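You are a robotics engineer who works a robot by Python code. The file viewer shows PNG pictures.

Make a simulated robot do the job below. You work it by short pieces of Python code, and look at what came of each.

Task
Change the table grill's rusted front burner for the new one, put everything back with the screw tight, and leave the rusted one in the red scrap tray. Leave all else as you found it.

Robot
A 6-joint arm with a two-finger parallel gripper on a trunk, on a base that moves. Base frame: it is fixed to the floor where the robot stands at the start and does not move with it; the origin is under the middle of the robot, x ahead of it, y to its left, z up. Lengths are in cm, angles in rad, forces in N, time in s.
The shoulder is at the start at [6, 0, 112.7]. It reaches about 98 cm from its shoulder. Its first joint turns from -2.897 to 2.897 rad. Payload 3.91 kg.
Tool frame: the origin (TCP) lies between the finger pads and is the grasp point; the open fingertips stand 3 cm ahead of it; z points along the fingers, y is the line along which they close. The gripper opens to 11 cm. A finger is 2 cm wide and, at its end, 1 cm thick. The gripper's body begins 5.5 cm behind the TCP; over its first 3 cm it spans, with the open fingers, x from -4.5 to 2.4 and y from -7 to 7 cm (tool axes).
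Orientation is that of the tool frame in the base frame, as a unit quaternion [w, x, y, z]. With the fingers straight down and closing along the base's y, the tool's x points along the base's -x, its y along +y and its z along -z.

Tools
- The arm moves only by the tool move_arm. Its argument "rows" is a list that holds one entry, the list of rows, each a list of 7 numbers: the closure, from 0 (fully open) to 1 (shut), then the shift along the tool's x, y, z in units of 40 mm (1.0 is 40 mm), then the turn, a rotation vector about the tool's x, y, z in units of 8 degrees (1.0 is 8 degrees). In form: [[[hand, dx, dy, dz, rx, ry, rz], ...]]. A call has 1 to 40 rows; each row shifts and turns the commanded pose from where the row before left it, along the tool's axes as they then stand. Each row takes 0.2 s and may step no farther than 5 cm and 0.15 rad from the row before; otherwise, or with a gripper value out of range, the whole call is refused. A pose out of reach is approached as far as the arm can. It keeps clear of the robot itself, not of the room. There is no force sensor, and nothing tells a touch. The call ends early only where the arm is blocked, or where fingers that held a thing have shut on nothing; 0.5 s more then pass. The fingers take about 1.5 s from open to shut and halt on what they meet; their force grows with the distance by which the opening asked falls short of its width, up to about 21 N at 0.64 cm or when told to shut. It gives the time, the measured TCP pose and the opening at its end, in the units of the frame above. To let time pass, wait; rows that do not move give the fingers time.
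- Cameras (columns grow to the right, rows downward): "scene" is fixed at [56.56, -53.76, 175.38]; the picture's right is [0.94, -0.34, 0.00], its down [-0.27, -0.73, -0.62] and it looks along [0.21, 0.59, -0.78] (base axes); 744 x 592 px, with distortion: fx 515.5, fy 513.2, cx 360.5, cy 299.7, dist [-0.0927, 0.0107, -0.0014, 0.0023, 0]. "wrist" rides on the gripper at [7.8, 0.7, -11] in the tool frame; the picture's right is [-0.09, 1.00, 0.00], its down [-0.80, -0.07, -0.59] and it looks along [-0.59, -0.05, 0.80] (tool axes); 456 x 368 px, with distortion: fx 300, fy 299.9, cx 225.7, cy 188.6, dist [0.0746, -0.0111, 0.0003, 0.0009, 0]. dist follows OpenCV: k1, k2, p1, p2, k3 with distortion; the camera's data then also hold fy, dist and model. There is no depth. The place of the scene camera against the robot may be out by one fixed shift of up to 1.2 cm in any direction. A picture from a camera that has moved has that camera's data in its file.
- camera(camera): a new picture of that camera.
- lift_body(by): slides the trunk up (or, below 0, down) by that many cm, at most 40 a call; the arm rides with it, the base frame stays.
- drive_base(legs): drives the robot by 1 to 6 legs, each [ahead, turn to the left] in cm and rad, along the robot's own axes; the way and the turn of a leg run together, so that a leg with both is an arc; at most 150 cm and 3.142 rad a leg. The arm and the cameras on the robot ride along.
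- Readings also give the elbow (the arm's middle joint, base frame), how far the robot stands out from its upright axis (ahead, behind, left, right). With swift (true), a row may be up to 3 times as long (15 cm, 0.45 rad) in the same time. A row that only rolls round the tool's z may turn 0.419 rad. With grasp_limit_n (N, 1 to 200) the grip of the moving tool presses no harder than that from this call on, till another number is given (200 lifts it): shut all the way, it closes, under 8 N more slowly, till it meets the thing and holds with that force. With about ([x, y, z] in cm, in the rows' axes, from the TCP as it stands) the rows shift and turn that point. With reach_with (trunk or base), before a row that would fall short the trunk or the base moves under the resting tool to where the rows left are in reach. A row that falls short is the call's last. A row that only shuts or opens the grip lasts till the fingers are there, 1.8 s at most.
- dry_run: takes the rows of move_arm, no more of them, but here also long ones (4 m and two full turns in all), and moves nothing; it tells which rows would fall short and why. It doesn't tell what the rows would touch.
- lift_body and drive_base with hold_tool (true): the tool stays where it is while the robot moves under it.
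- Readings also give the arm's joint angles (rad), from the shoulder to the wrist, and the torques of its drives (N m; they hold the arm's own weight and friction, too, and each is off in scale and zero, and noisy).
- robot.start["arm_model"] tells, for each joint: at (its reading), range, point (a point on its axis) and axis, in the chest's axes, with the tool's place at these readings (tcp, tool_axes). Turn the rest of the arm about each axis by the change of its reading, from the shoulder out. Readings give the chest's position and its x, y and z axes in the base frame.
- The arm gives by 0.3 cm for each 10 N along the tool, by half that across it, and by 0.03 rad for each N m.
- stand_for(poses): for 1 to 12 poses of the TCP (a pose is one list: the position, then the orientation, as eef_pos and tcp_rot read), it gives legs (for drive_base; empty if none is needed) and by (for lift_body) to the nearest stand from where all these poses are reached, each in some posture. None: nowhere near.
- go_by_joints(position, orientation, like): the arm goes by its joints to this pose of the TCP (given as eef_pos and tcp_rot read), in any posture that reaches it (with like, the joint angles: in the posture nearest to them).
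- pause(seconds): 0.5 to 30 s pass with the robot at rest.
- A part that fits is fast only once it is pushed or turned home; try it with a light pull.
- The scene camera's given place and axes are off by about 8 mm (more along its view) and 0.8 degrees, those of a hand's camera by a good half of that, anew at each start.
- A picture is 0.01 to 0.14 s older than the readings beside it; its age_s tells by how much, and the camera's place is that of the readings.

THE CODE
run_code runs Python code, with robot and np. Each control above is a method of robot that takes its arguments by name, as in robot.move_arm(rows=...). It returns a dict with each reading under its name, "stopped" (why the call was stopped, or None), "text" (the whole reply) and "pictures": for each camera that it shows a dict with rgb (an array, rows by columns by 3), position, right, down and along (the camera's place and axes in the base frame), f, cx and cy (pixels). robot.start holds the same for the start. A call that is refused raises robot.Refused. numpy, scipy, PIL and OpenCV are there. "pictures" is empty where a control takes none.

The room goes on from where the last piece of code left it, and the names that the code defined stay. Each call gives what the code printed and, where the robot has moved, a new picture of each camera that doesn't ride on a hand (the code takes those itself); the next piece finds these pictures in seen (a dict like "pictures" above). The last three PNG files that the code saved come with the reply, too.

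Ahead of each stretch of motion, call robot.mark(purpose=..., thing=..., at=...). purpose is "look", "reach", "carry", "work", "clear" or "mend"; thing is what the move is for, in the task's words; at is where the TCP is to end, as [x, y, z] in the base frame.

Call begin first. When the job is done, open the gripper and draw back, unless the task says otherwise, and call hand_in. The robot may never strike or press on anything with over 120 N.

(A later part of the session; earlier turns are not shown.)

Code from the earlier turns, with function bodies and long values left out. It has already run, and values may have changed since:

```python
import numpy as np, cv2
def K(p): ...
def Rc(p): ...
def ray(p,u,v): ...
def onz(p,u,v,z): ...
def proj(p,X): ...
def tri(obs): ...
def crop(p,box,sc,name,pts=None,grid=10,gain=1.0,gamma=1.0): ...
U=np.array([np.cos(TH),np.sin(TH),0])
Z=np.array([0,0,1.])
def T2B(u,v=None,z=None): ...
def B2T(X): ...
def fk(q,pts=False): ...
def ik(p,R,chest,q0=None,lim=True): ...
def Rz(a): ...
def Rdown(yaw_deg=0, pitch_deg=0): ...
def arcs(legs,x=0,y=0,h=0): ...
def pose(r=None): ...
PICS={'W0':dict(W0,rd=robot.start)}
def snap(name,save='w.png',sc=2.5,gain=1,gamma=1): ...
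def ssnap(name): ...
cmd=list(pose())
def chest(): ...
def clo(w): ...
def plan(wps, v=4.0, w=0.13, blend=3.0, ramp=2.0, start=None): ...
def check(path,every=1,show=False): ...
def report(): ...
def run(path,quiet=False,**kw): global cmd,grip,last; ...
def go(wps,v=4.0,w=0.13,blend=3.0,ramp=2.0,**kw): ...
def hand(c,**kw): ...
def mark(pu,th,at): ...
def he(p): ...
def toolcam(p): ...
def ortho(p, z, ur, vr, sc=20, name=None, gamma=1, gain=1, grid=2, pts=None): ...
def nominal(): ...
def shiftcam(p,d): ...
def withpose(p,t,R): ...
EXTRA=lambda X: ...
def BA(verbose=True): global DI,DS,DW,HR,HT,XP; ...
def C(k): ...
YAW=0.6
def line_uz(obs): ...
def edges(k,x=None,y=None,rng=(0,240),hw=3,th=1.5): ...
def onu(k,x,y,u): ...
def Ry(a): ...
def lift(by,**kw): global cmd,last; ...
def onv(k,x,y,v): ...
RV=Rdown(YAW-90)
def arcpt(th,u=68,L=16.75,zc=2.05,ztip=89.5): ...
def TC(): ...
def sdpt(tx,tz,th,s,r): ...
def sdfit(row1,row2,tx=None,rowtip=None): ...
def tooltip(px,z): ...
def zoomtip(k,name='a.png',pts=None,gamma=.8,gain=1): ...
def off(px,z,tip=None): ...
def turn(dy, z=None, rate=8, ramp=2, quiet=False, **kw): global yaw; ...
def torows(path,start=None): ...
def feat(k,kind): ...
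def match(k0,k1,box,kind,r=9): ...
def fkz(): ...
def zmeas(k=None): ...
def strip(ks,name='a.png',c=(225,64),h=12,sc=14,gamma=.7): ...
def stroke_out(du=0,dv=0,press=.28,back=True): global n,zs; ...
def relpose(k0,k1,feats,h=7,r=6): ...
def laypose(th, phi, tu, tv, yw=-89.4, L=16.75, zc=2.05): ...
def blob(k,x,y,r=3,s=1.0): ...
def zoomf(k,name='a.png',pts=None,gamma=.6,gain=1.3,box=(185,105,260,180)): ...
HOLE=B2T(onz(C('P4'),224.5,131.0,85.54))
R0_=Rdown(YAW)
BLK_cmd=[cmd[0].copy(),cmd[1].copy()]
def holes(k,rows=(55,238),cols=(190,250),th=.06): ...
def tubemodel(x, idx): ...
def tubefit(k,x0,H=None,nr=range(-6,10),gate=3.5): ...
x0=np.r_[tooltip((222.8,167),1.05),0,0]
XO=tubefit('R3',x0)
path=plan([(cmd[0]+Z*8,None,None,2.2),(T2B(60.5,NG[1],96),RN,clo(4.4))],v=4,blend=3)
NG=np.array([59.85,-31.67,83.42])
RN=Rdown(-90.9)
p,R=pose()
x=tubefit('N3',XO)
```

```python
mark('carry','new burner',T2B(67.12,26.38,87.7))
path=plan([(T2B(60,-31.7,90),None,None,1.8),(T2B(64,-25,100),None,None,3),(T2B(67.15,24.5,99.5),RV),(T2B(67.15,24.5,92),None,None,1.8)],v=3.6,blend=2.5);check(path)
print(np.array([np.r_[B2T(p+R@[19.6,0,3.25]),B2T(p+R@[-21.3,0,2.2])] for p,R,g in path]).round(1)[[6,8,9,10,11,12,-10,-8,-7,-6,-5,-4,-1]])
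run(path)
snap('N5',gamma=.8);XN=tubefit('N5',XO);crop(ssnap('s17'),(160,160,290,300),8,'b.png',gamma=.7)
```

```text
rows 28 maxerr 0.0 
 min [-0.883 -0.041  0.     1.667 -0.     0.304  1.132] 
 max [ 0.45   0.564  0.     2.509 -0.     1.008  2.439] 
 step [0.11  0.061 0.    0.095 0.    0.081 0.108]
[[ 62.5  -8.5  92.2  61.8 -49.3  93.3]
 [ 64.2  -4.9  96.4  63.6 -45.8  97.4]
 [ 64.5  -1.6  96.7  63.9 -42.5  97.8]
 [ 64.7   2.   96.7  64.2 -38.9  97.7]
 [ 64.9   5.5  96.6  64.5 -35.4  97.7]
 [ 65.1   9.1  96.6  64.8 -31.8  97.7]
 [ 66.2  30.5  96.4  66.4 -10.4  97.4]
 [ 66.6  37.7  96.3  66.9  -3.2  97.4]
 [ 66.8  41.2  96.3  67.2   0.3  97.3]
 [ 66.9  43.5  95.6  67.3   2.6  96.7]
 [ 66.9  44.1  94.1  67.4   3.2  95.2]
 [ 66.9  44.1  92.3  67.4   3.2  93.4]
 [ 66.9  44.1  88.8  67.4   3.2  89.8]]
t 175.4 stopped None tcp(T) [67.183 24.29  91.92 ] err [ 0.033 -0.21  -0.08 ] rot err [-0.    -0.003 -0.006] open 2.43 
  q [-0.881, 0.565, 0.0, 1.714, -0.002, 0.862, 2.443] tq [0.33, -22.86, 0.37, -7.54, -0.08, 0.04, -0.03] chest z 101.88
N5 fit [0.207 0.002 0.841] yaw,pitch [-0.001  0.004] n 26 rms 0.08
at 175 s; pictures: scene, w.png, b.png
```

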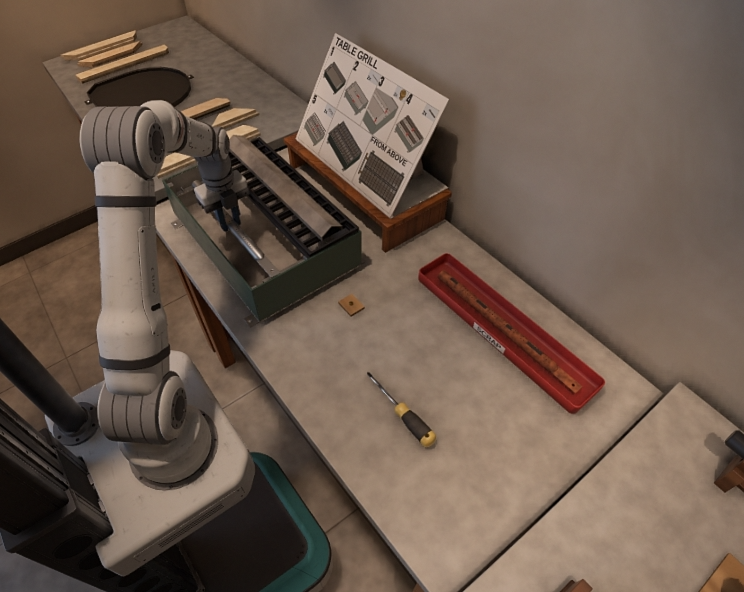

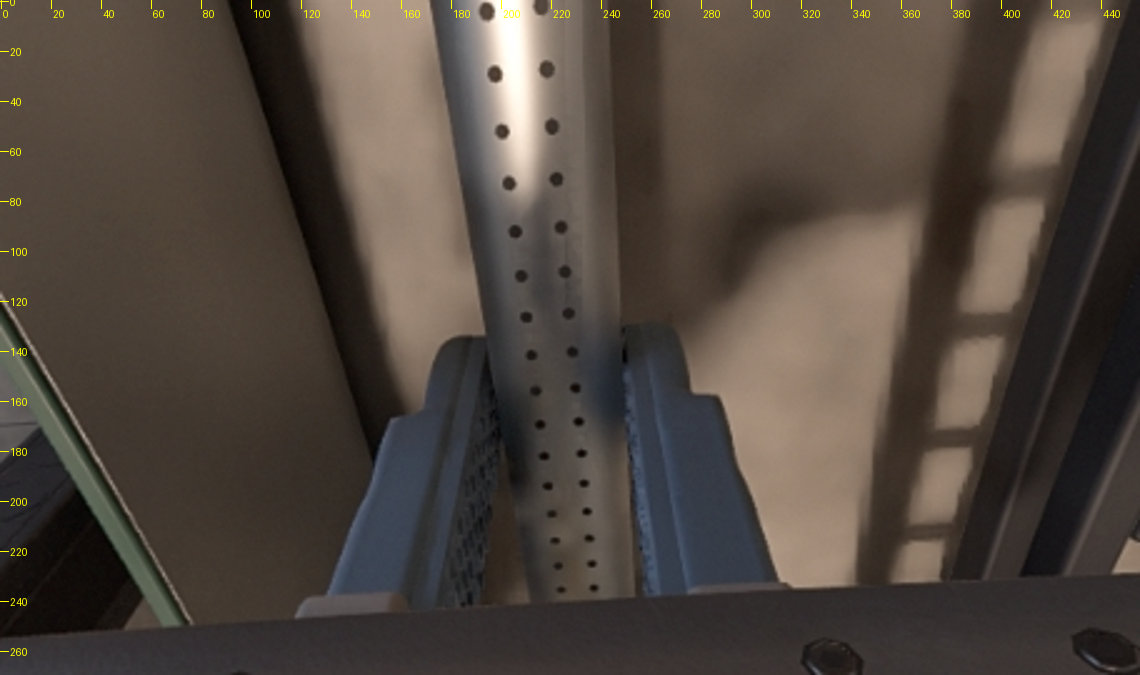

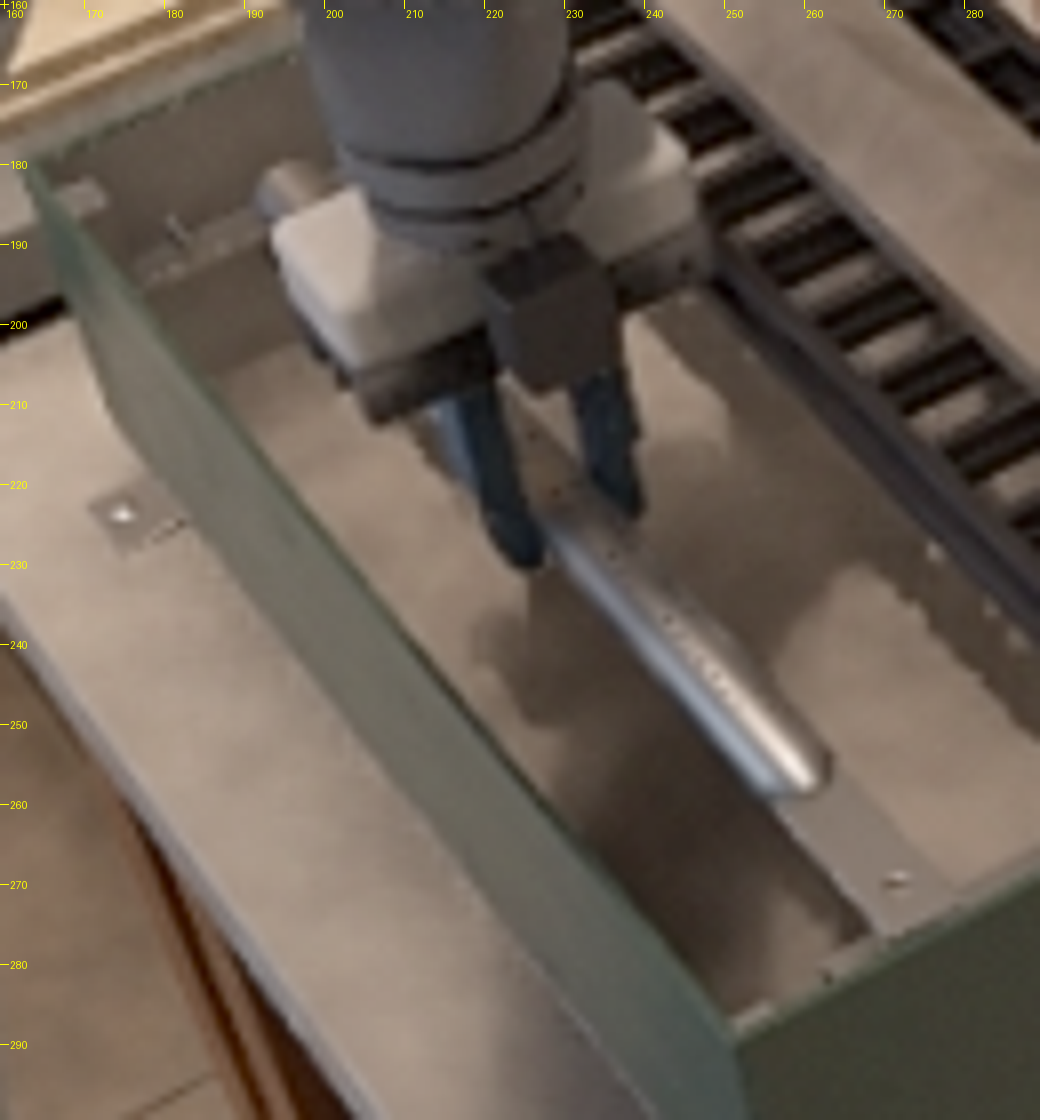

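```python
go([(T2B(67.15,23.85,89.3),Rdown(YAW-90+.15),None,.9),(T2B(67.15,23.85,87.8),None,None,.5)],blend=.7)
snap('N6',save=None);XN=tubefit('N6',XO);print(zmeas('N6'))
def ends(k,x):
    rd=PICS[k]['rd'];out=[]
    M=np.array(rd['chest axes']).T;p1,R1=fk(np.array(rd['joint angles']));p1=np.array(rd['chest position'])+M@p1;R1=M@R1
    R2=Rc(PICS[k])@HR.T;p2=PICS[k]['position']-R2@HT
    d=np.array([1,x[3],x[4]])
    for p,R in (pose(rd),(p1,R1),(p2,R2)):
        out.append(np.r_[B2T(p+R@(x[:3]+[0,0,1.15]+19.3*d)),B2T(p+R@(x[:3]+[0,0,1.15]-19.9*d))])
    return np.mean(out,0).round(2)
for k in ('R3','R4','N6'): print(k,ends(k,tubefit(k,XO)))
ssnap('s18')
a=np.hstack([PICS[k]['rgb'][180:210,185:215] for k in ('s14','s18')]);crop(a,(0,0,60,30),20,'b.png',gamma=.6,gain=1.2,grid=5)
```

```text
t 177.6 stopped None tcp(T) [67.205 23.791 87.57 ] err [ 0.055 -0.059 -0.23 ] rot err [-0.003  0.     0.002] open 2.43 
  q [-0.876, 0.621, 0.0, 1.756, -0.003, 0.764, 2.429] tq [0.46, -23.72, 0.47, -6.94, -0.08, 0.06, 0.01] chest z 101.88
N6 fit [0.204 0.003 0.847] yaw,pitch [-0.001  0.005] n 26 rms 0.07
[87.57 87.62 87.61]
R3 fit [ 0.283 -0.007  0.885] yaw,pitch [0.001 0.001] n 22 rms 0.14
R3 [66.9  45.85 85.78 67.37  6.65 85.8 ]
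R4 fit [ 0.292 -0.004  0.877] yaw,pitch [0.001 0.003] n 22 rms 0.15
R4 [66.91 43.25 85.57 67.35  4.06 85.72]
N6 fit [0.204 0.003 0.847] yaw,pitch [-0.001  0.005] n 26 rms 0.07
N6 [66.89 43.3  85.48 67.52  4.1  85.73]
at 178 s; pictures: scene, b.png
```

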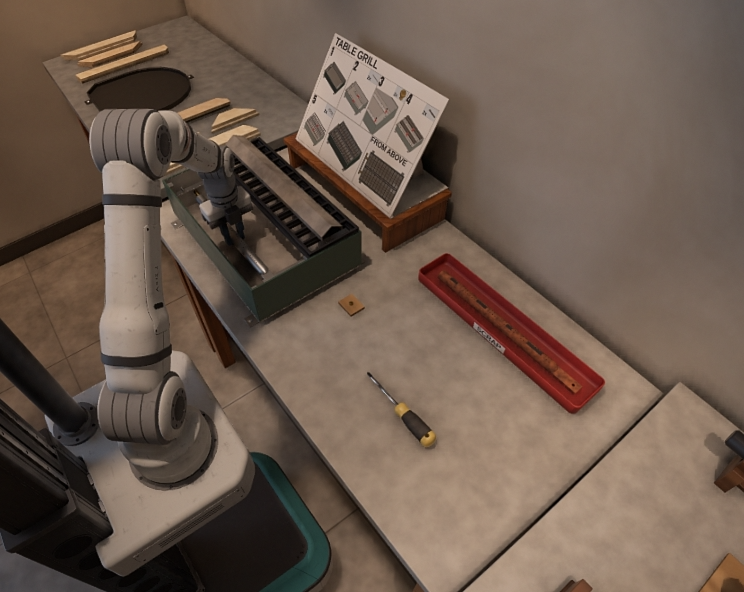

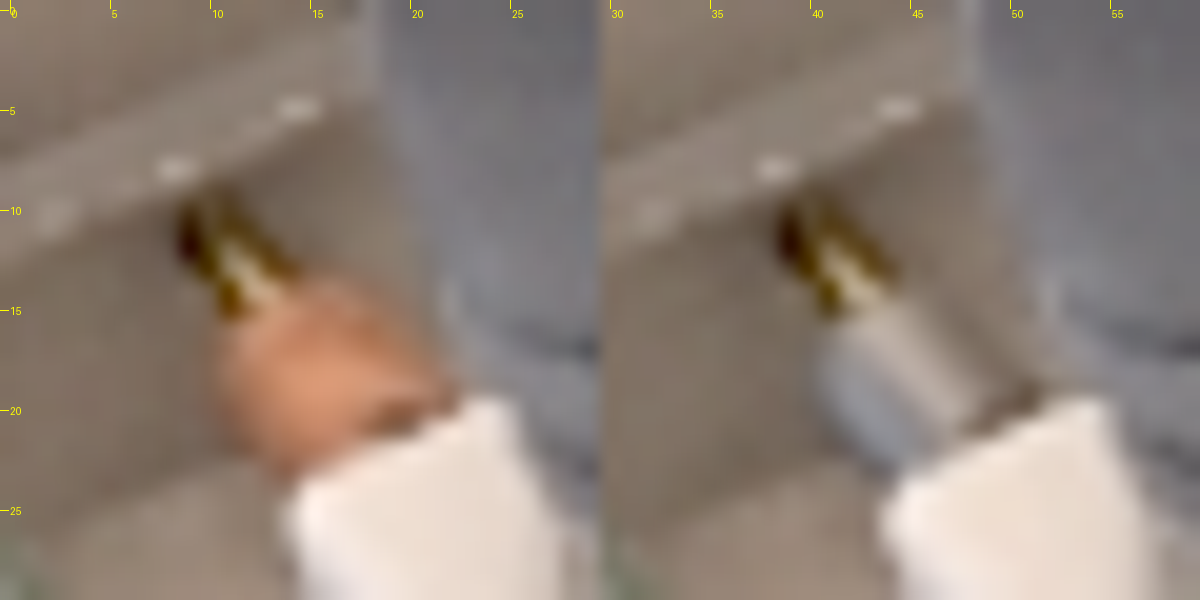

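```python
mark('work','new burner',T2B(67.1,26.4,87.8))
go([(T2B(67.11,24.2,87.92),Rdown(YAW-90+.1)),(T2B(67.10,25.4,87.92),)],v=.35,blend=.2)
snap('N7',save=None);print(ends('N7',tubefit('N7',XO)))
ssnap('s19')
a=np.hstack([PICS[k]['rgb'][180:210,185:215] for k in ('s13','s19')]);crop(a,(0,0,60,30),20,'b.png',gamma=.6,gain=1.2,grid=5)
```

```text
t 179.1 stopped None tcp(T) [67.077 25.297 87.79 ] err [-0.023 -0.103 -0.13 ] rot err [-0.003 -0.002  0.002] open 2.43 
  q [-0.894, 0.639, 0.0, 1.714, -0.003, 0.789, 2.449] tq [-0.07, -23.5, 0.33, -6.81, -0.15, 0.11, 0.05] chest z 101.88
N7 fit [0.201 0.002 0.85 ] yaw,pitch [-0.001  0.005] n 26 rms 0.07
[66.78 44.79 85.72 67.4   5.6  86.01]
at 179 s; pictures: scene, b.png
```

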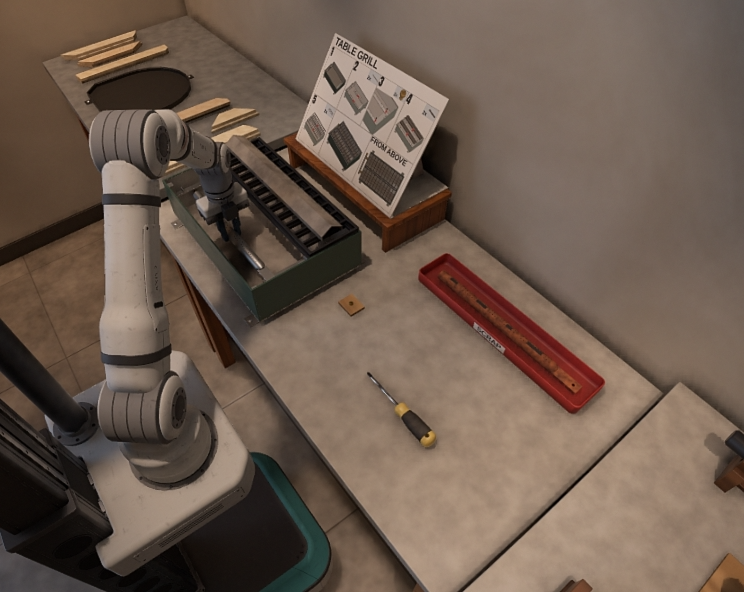

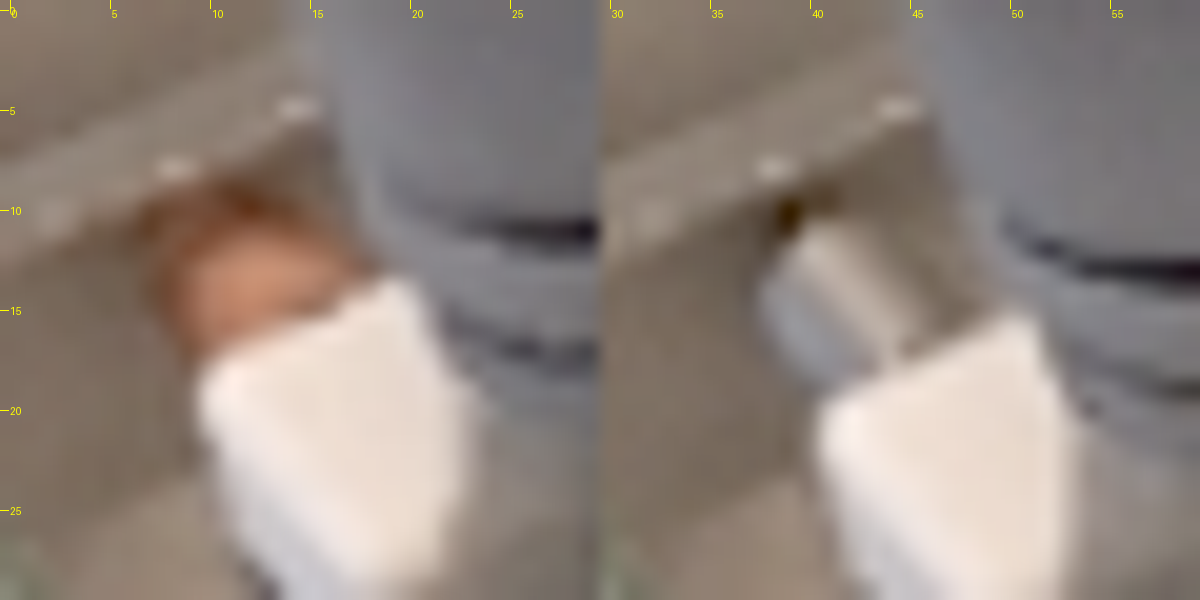

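```python
go([(T2B(67.10,26.44,87.74),Rdown(YAW-90+.03))],v=.3)
snap('N8',save=None);print(ends('N8',tubefit('N8',XO)));print(ends('R2',tubefit('R2',XO)),ends('R3',XO),PICS['R3']['rd']['joint angles'])
ssnap('s20')
a=np.hstack([PICS[k]['rgb'][180:290,185:285] for k in ('s13','s20')]);crop(a,(0,0,200,110),7,'b.png',gamma=.6,gain=1.2,grid=5)
print(match('s13','s20',(194,194,240,224),'g',4))
```

```text
t 180.5 stopped None tcp(T) [67.081 26.218 87.62 ] err [-0.019 -0.222 -0.12 ] rot err [ 0.001 -0.002 -0.002] open 2.43 
  q [-0.904, 0.654, 0.0, 1.689, -0.002, 0.796, 2.464] tq [-0.01, -23.77, 0.31, -6.9, -0.04, 0.23, -0.15] chest z 101.88
N8 fit [0.195 0.004 0.852] yaw,pitch [0.003 0.002] n 26 rms 0.07
[66.99 45.74 85.67 67.22  6.54 85.72]
R2 fit [ 0.288 -0.001  0.804] yaw,pitch [0.001 0.001] n 22 rms 0.16
[66.98 45.84 85.63 67.43  6.64 85.64] [66.9  45.85 85.78 67.37  6.65 85.8 ] [-0.901, 0.658, 0.0, 1.682, 0.003, 0.803, 2.452]
(array([-0.666,  0.385]), 0.9832900762557983)
at 181 s; pictures: scene, b.png
```

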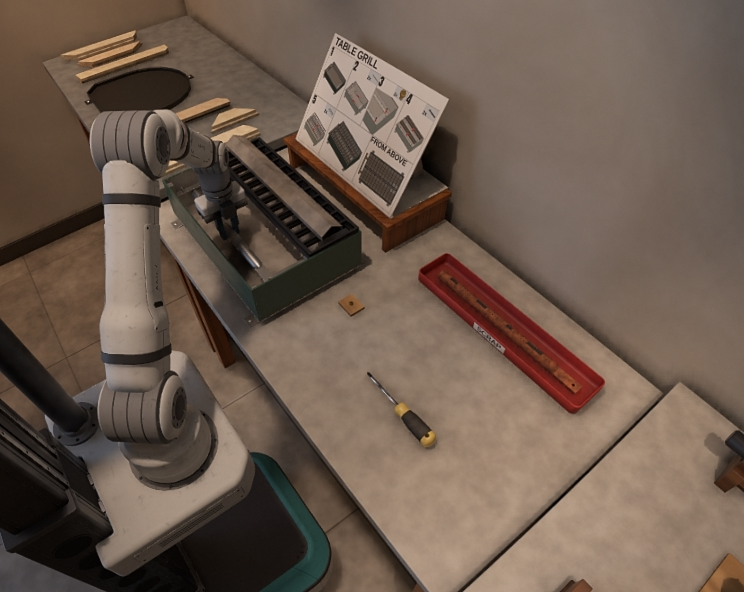

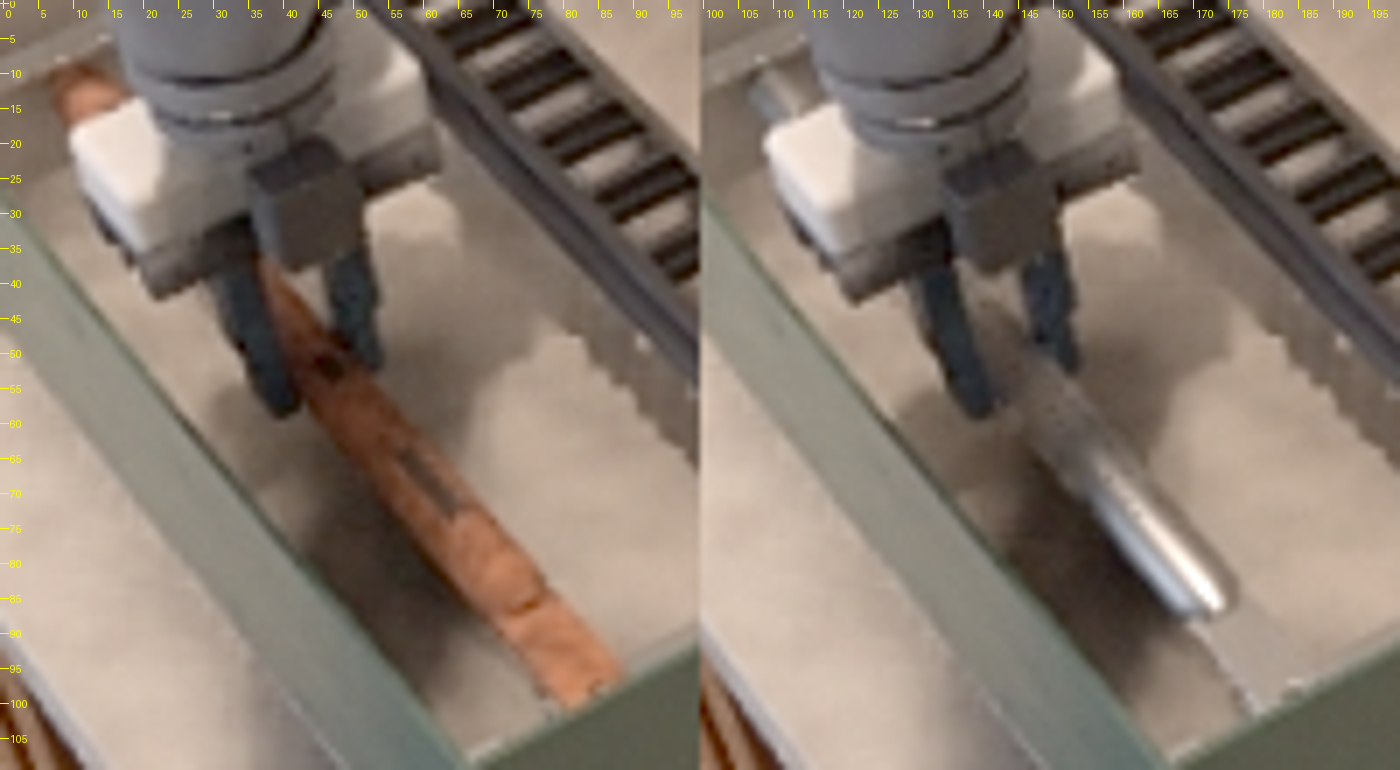

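```python
go([(T2B(67.17,26.47,87.76),Rdown(YAW-90+.08))],v=.3)
snap('N9',save=None);print(ends('N9',tubefit('N9',XO)))
ssnap('s21');print(match('s13','s21',(194,194,240,224),'g',4))
a=np.hstack([PICS[k]['rgb'][250:290,245:285] for k in ('s13','s21')]);crop(a,(0,0,80,40),16,'b.png',gamma=.8,gain=1.2,grid=5)
```

```text
t 181.1 stopped None tcp(T) [67.107 26.335 87.55 ] err [-0.063 -0.135 -0.21 ] rot err [-0.002 -0.001 -0.003] open 2.43 
  q [-0.906, 0.658, 0.0, 1.684, -0.002, 0.799, 2.463] tq [-0.05, -23.78, 0.35, -6.53, -0.06, 0.16, -0.16] chest z 101.88
N9 fit [0.194 0.003 0.855] yaw,pitch [0.003 0.002] n 26 rms 0.07
[66.97 45.87 85.61 67.27  6.67 85.71]
(array([-0.798,  0.001]), 0.9905472993850708)
at 181 s; pictures: scene, b.png
```

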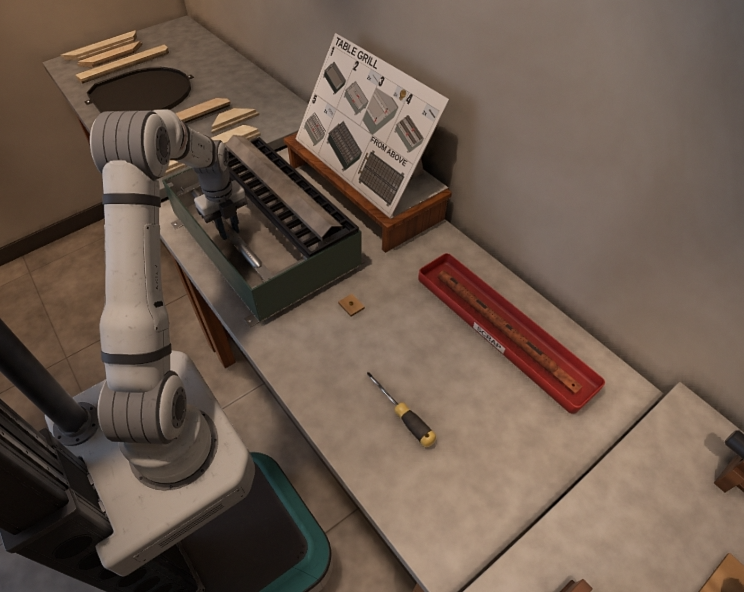

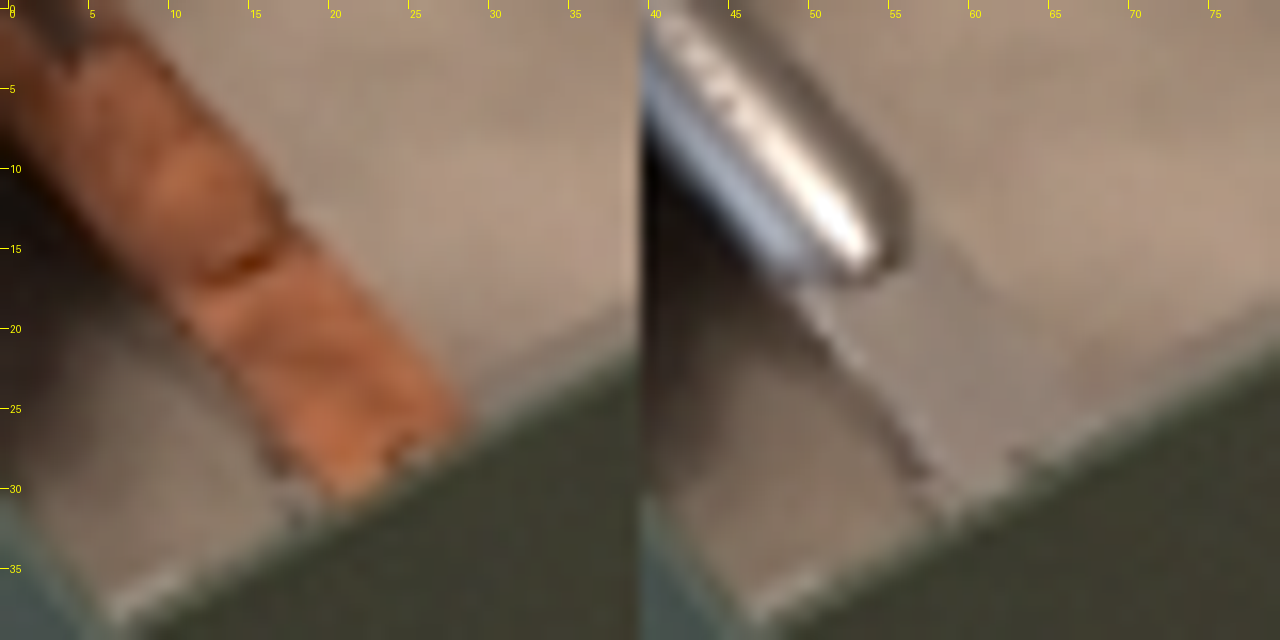

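```python
go([(T2B(67.28,26.45,87.79),Rdown(YAW-90+.33))],v=.3)
snap('N10',save=None);print(ends('N10',tubefit('N10',XO)))
ssnap('s22');print(match('s13','s22',(194,194,240,224),'g',4),match('s21','s22',(250,256,266,272),'g',4))
a=np.hstack([PICS[k]['rgb'][250:290,245:285] for k in ('s13','s22')]);crop(a,(0,0,80,40),16,'b.png',gamma=.8,gain=1.2,grid=5)
```

```text
t 181.7 stopped None tcp(T) [67.077 26.271 87.69 ] err [-0.203 -0.179 -0.1  ] rot err [0.    0.    0.003] open 2.43 
  q [-0.904, 0.658, 0.0, 1.681, -0.003, 0.803, 2.456] tq [-0.28, -23.74, 0.36, -6.82, -0.12, 0.17, -0.13] chest z 101.88
N10 fit [0.195 0.003 0.851] yaw,pitch [0.003 0.001] n 26 rms 0.08
[66.93 45.84 85.67 67.49  6.64 85.78]
(array([-0.433, -0.363]), 0.9821022152900696) (array([ 0.944, -0.136]), 0.986944317817688)
at 182 s; pictures: scene, b.png
```

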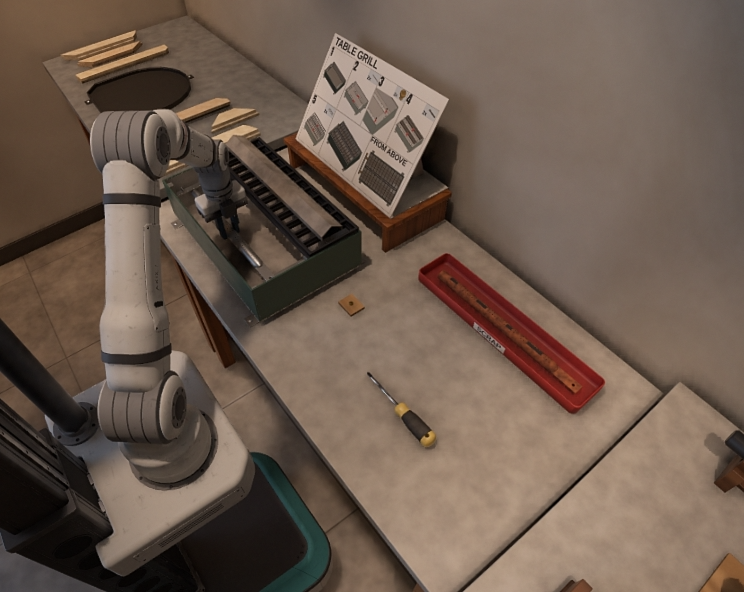

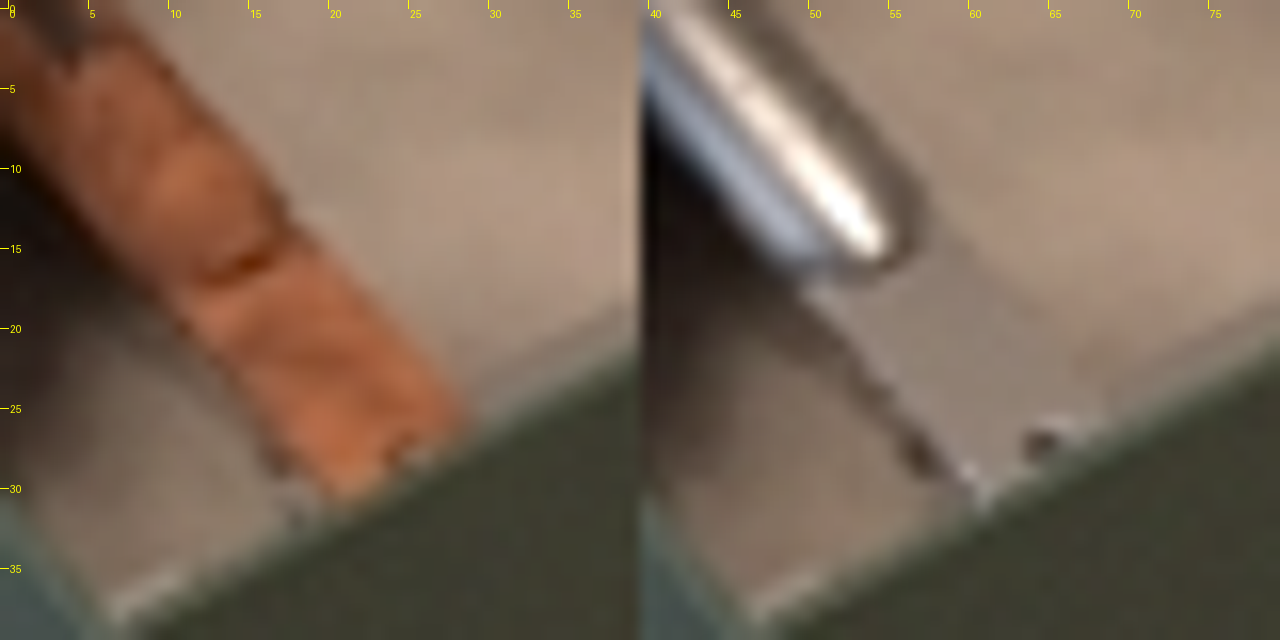

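```python
mark('clear','new burner',cmd[0]+Z*5)
hand(clo(3.8),quiet=True);snap('N11',save=None);print(ends('N11',tubefit('N11',XO)))
mark('look','hole in the tab of the new burner',T2B(67.5,6.7,97))
go([(cmd[0]+Z*5,None,None,1.6),(T2B(67.5,6.7,97.5),RV,clo(2.4))],v=3.2,blend=2)
snap('N12',gamma=.7)
x,y=proj(C('N12'),T2B(HOLE))[0];print(x,y)
crop(PICS['N12'],(int(x)-30,int(y)-30,int(x)+30,int(y)+30),15,'a.png',gamma=.6,gain=1.3,grid=5,pts=np.r_[[[x,y]],proj(C('N12'),XP['shF'])])
```

```text
N11 fit [0.257 0.04  0.963] yaw,pitch [ 0.004 -0.002] n 26 rms 0.08
[66.98 45.92 85.59 67.53  6.72 85.61]
t 184.9 stopped None tcp(T) [67.62   6.694 97.39 ] err [ 0.12  -0.006 -0.11 ] rot err [0.    0.003 0.001] open 2.55 
  q [-0.611, 0.246, 0.0, 2.058, 0.003, 0.838, 2.164] tq [-0.15, -14.64, 0.25, -6.84, -0.16, 0.21, 0.04] chest z 101.88
222.45010664233445 91.43827935461553
at 185 s; pictures: scene, w.png, a.png
```

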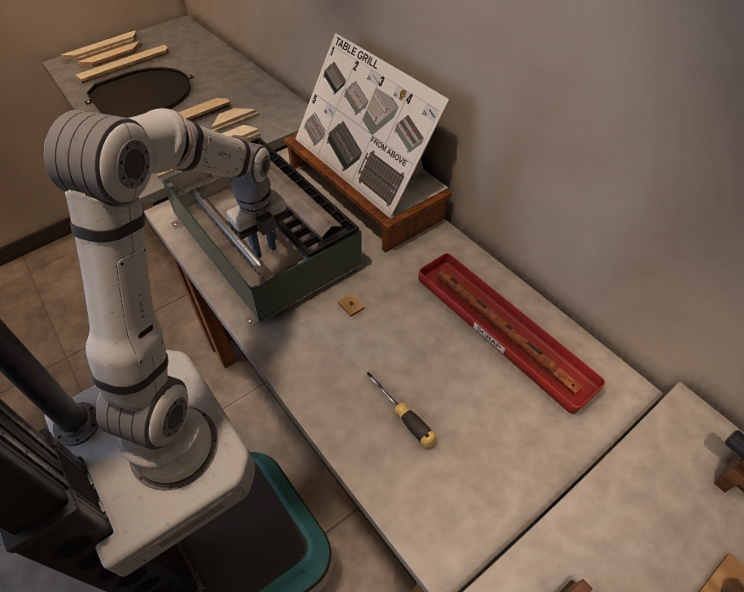

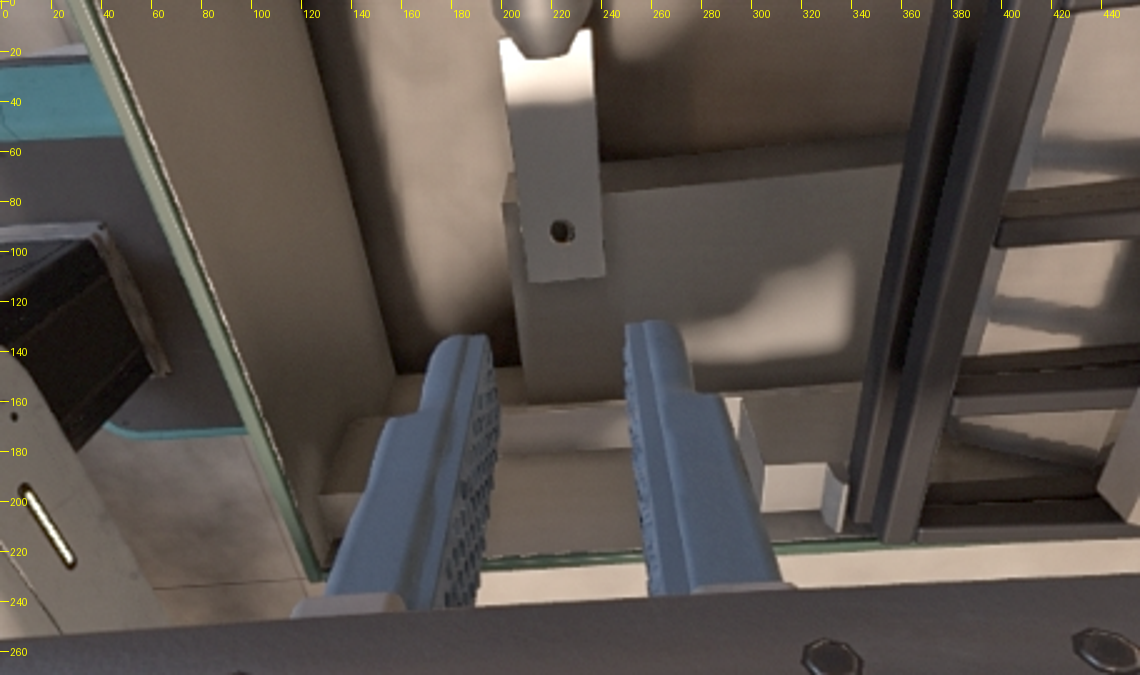

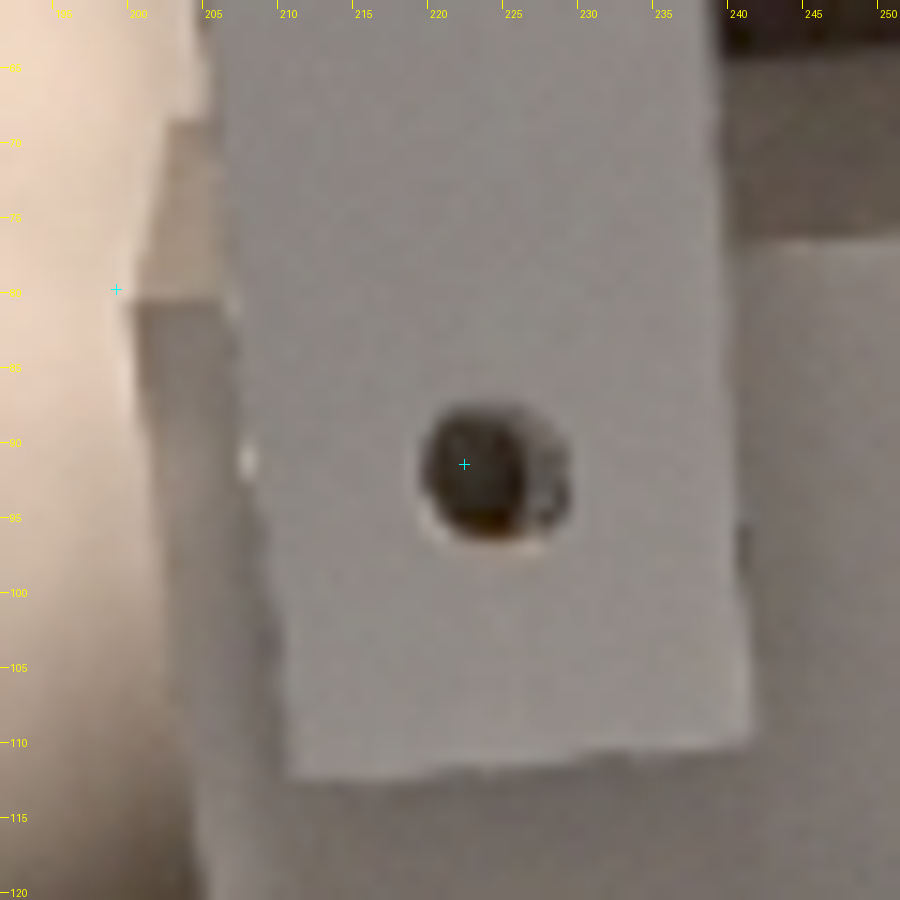

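```python
tb=BLK_cmd[0].copy()
mark('reach','screw of the front burner',np.r_[tb[:2],84.05])
path=plan([(T2B(69,3.5,100),Rdown(-76)),(T2B(73.5,-4,100.5),Rdown(-38)),(np.r_[tb[:2],98],R0_),(np.r_[tb[:2],84.8],None,clo(2.2),2.2)],v=3.2,blend=2.5);check(path)
run(path);snap('Q1',save=None);z=zmeas('Q1').mean();print(z)
zoomf('Q1','a.png',proj(TC(),[-.15,0,z-81.38]),gamma=.6,gain=1.3)
```

```text
rows 21 maxerr 0.0 
 min [-0.6    0.194  0.     1.895 -0.     0.606  0.206] 
 max [-0.221  0.569  0.     2.059 -0.     0.921  2.126] 
 step [0.041 0.038 0.    0.024 0.    0.05  0.165]
t 189.6 stopped None tcp(T) [79.548 -7.568 84.76 ] err [-0.161 -0.102 -0.04 ] rot err [ 0.002  0.002 -0.001] open 2.27 
  q [-0.22, 0.569, 0.0, 1.972, 0.003, 0.602, 0.204] tq [-0.11, -20.87, 0.35, -4.89, -0.04, 0.1, -0.01] chest z 101.88
84.71
at 190 s; pictures: scene, a.png
```

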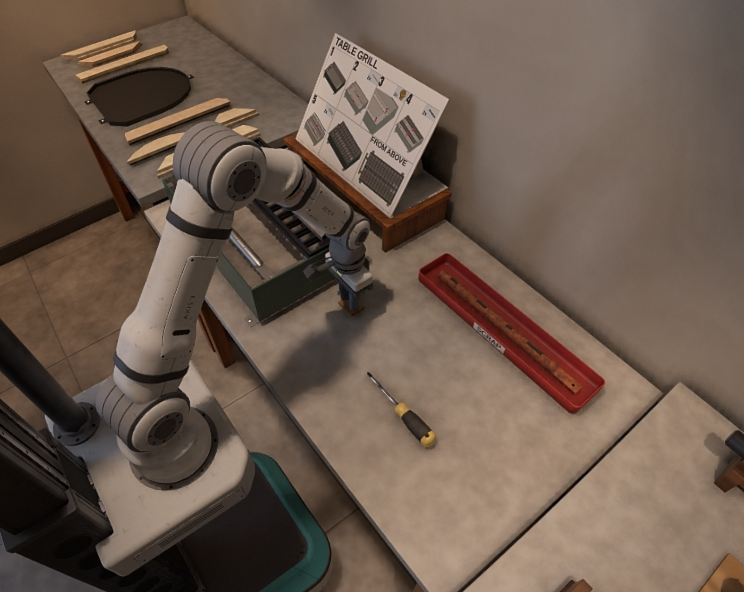

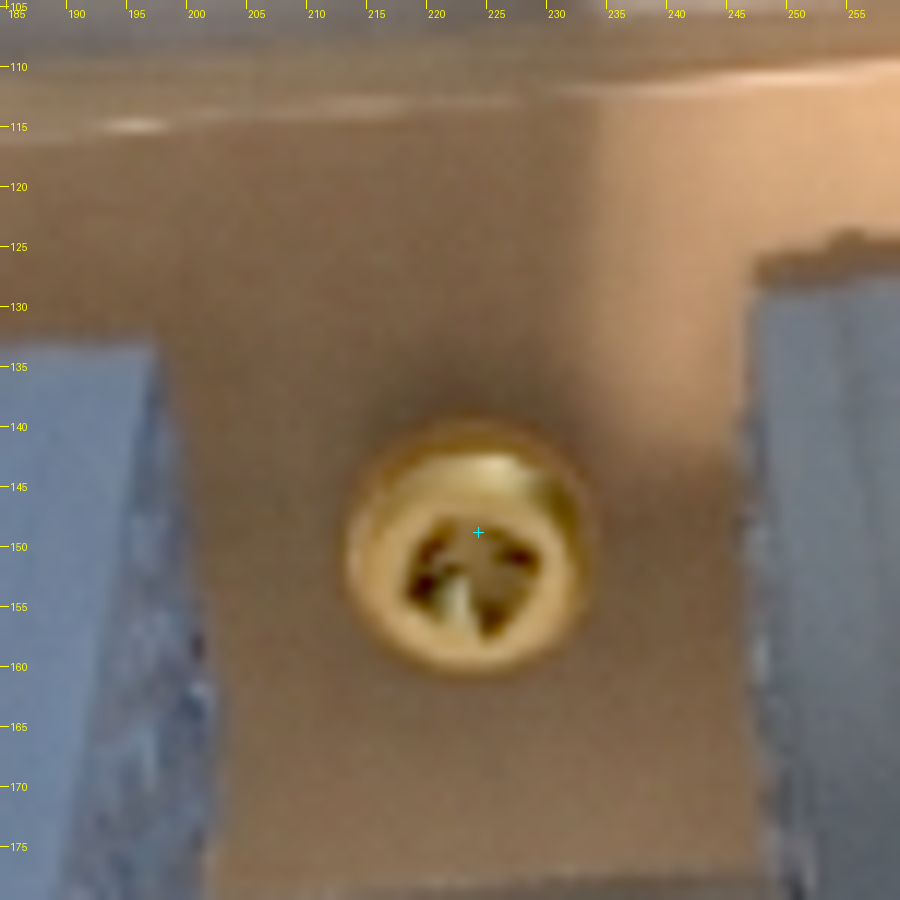

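```python
t=cmd[0]+.18*U;t[2]=84.02
go([(t,)],v=.3);snap('Q2',save=None);z=zmeas('Q2').mean();print(z)
zoomf('Q2','a.png',proj(TC(),[-.15,0,z-81.38]),gamma=.6,gain=1.3)
hand(1.0,grasp_limit_n=9);snap('Q3',save=None);zoomf('Q3','b.png',gamma=.6,gain=1.3)
```

```text
t 190.9 stopped None tcp(T) [79.839 -7.543 83.86 ] err [-0.051 -0.077 -0.16 ] rot err [ 0.002  0.002 -0.001] open 2.27 
  q [-0.218, 0.588, 0.0, 1.962, 0.003, 0.592, 0.202] tq [0.17, -20.46, 0.2, -5.21, -0.1, 0.1, -0.01] chest z 101.88
83.96
t 192.1 stopped None tcp(T) [79.858 -7.581 83.89 ] err [-0.031 -0.115 -0.13 ] rot err [ 0.002  0.002 -0.001] open 1.01 
  q [-0.216, 0.588, 0.0, 1.962, 0.005, 0.593, 0.201] tq [0.33, -19.76, 0.12, -4.03, -0.12, 0.24, -0.05] chest z 101.89
at 192 s; pictures: scene, a.png, b.png
```

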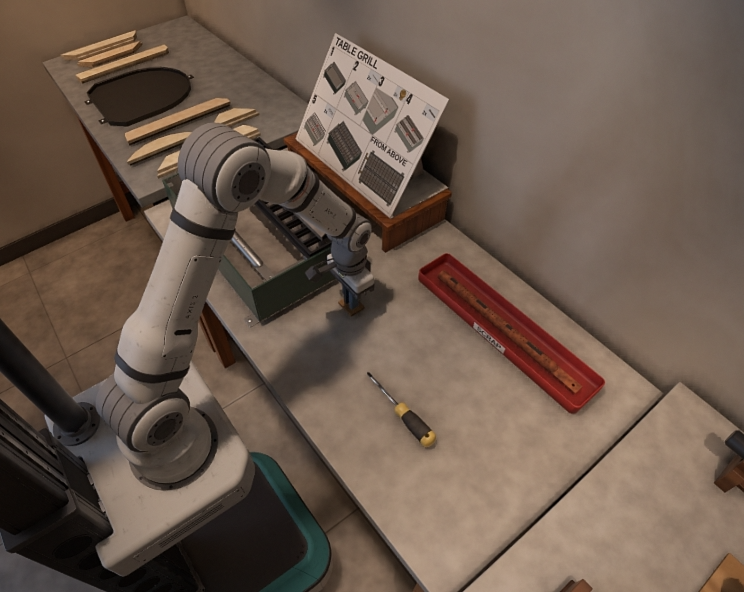

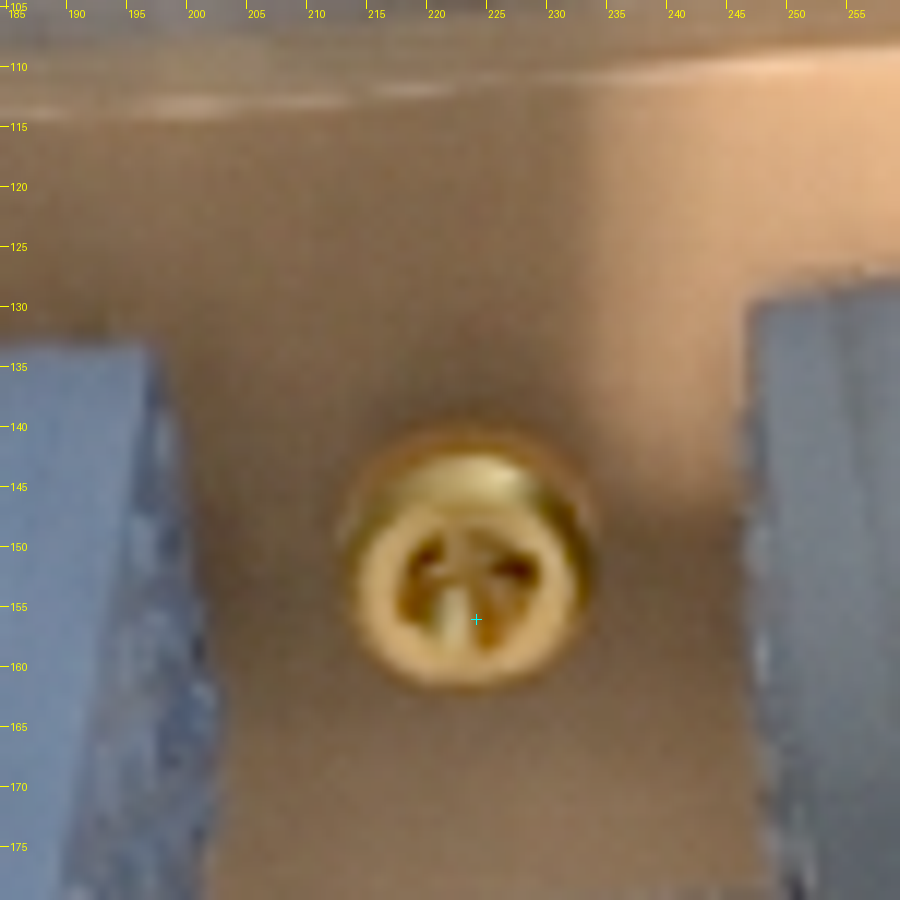

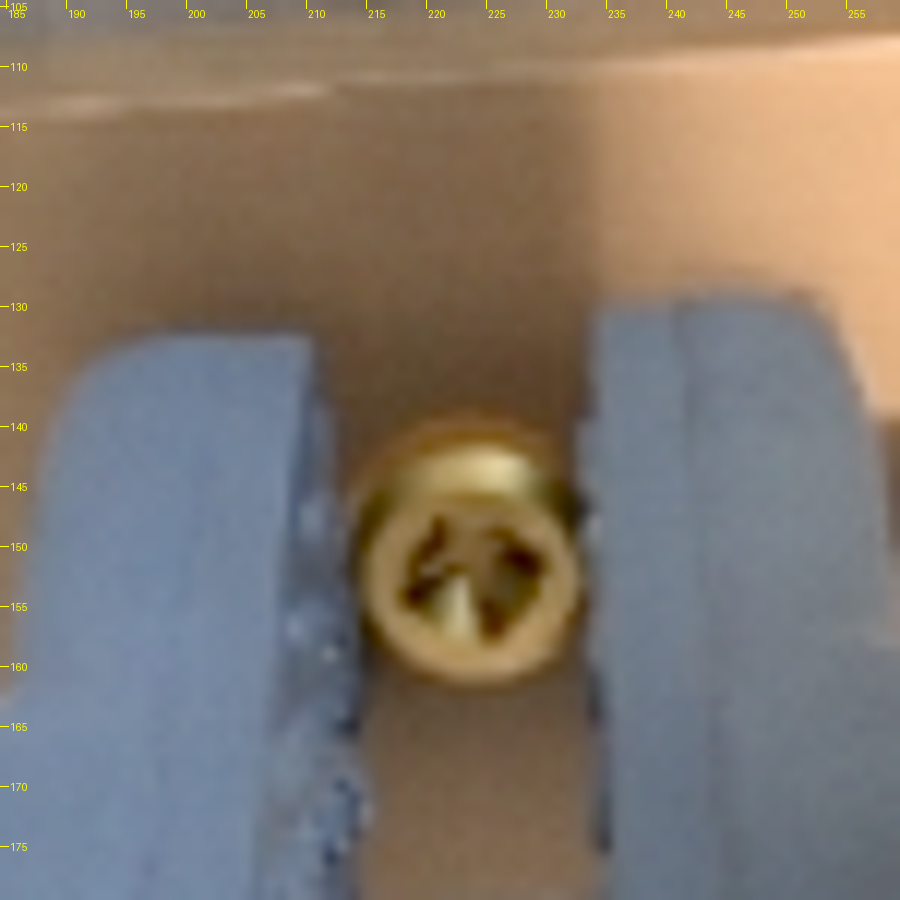

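```python
SH=tooltip((223.8,153.0),2.55);STIP=SH+[0,0,1.6];print(SH)
th_=T2B(67.42,6.66,90.3)-RV@np.r_[SH[:2],0]
mark('carry','screw of the front burner',np.r_[th_[:2],88.9])
c0=cmd[0].copy()
path=plan([(c0+Z*2,None,None,.6),(np.r_[c0[:2],99],None,None,2.5),(T2B(73,-4,101),Rdown(-42)),(np.r_[th_[:2],100.5],RV),(th_,None,None,1.8)],v=3.2,blend=2.5);check(path)
run(path);snap('Q4',gamma=.7);z=zmeas('Q4').mean();print(z)
zoomf('Q4','a.png',proj(TC(),[STIP,np.r_[SH[:2],z-85.54]]),gamma=.6,gain=1.3)
```

```text
[ 0.048 -0.005  2.55 ]
rows 29 maxerr 0.0 
 min [-0.61   0.184  0.     1.882  0.     0.595  0.205] 
 max [-0.22   0.584  0.     2.128  0.     0.933  2.166] 
 step [0.043 0.041 0.    0.026 0.    0.058 0.169]
t 198.4 stopped None tcp(T) [67.371  6.636 90.31 ] err [-0.054  0.024  0.01 ] rot err [0.003 0.002 0.001] open 1.01 
  q [-0.609, 0.367, 0.0, 2.126, 0.003, 0.649, 2.162] tq [0.2, -16.84, 0.62, -4.93, -0.1, -0.01, 0.04] chest z 101.88
90.23666666666668
at 198 s; pictures: scene, w.png, a.png
```

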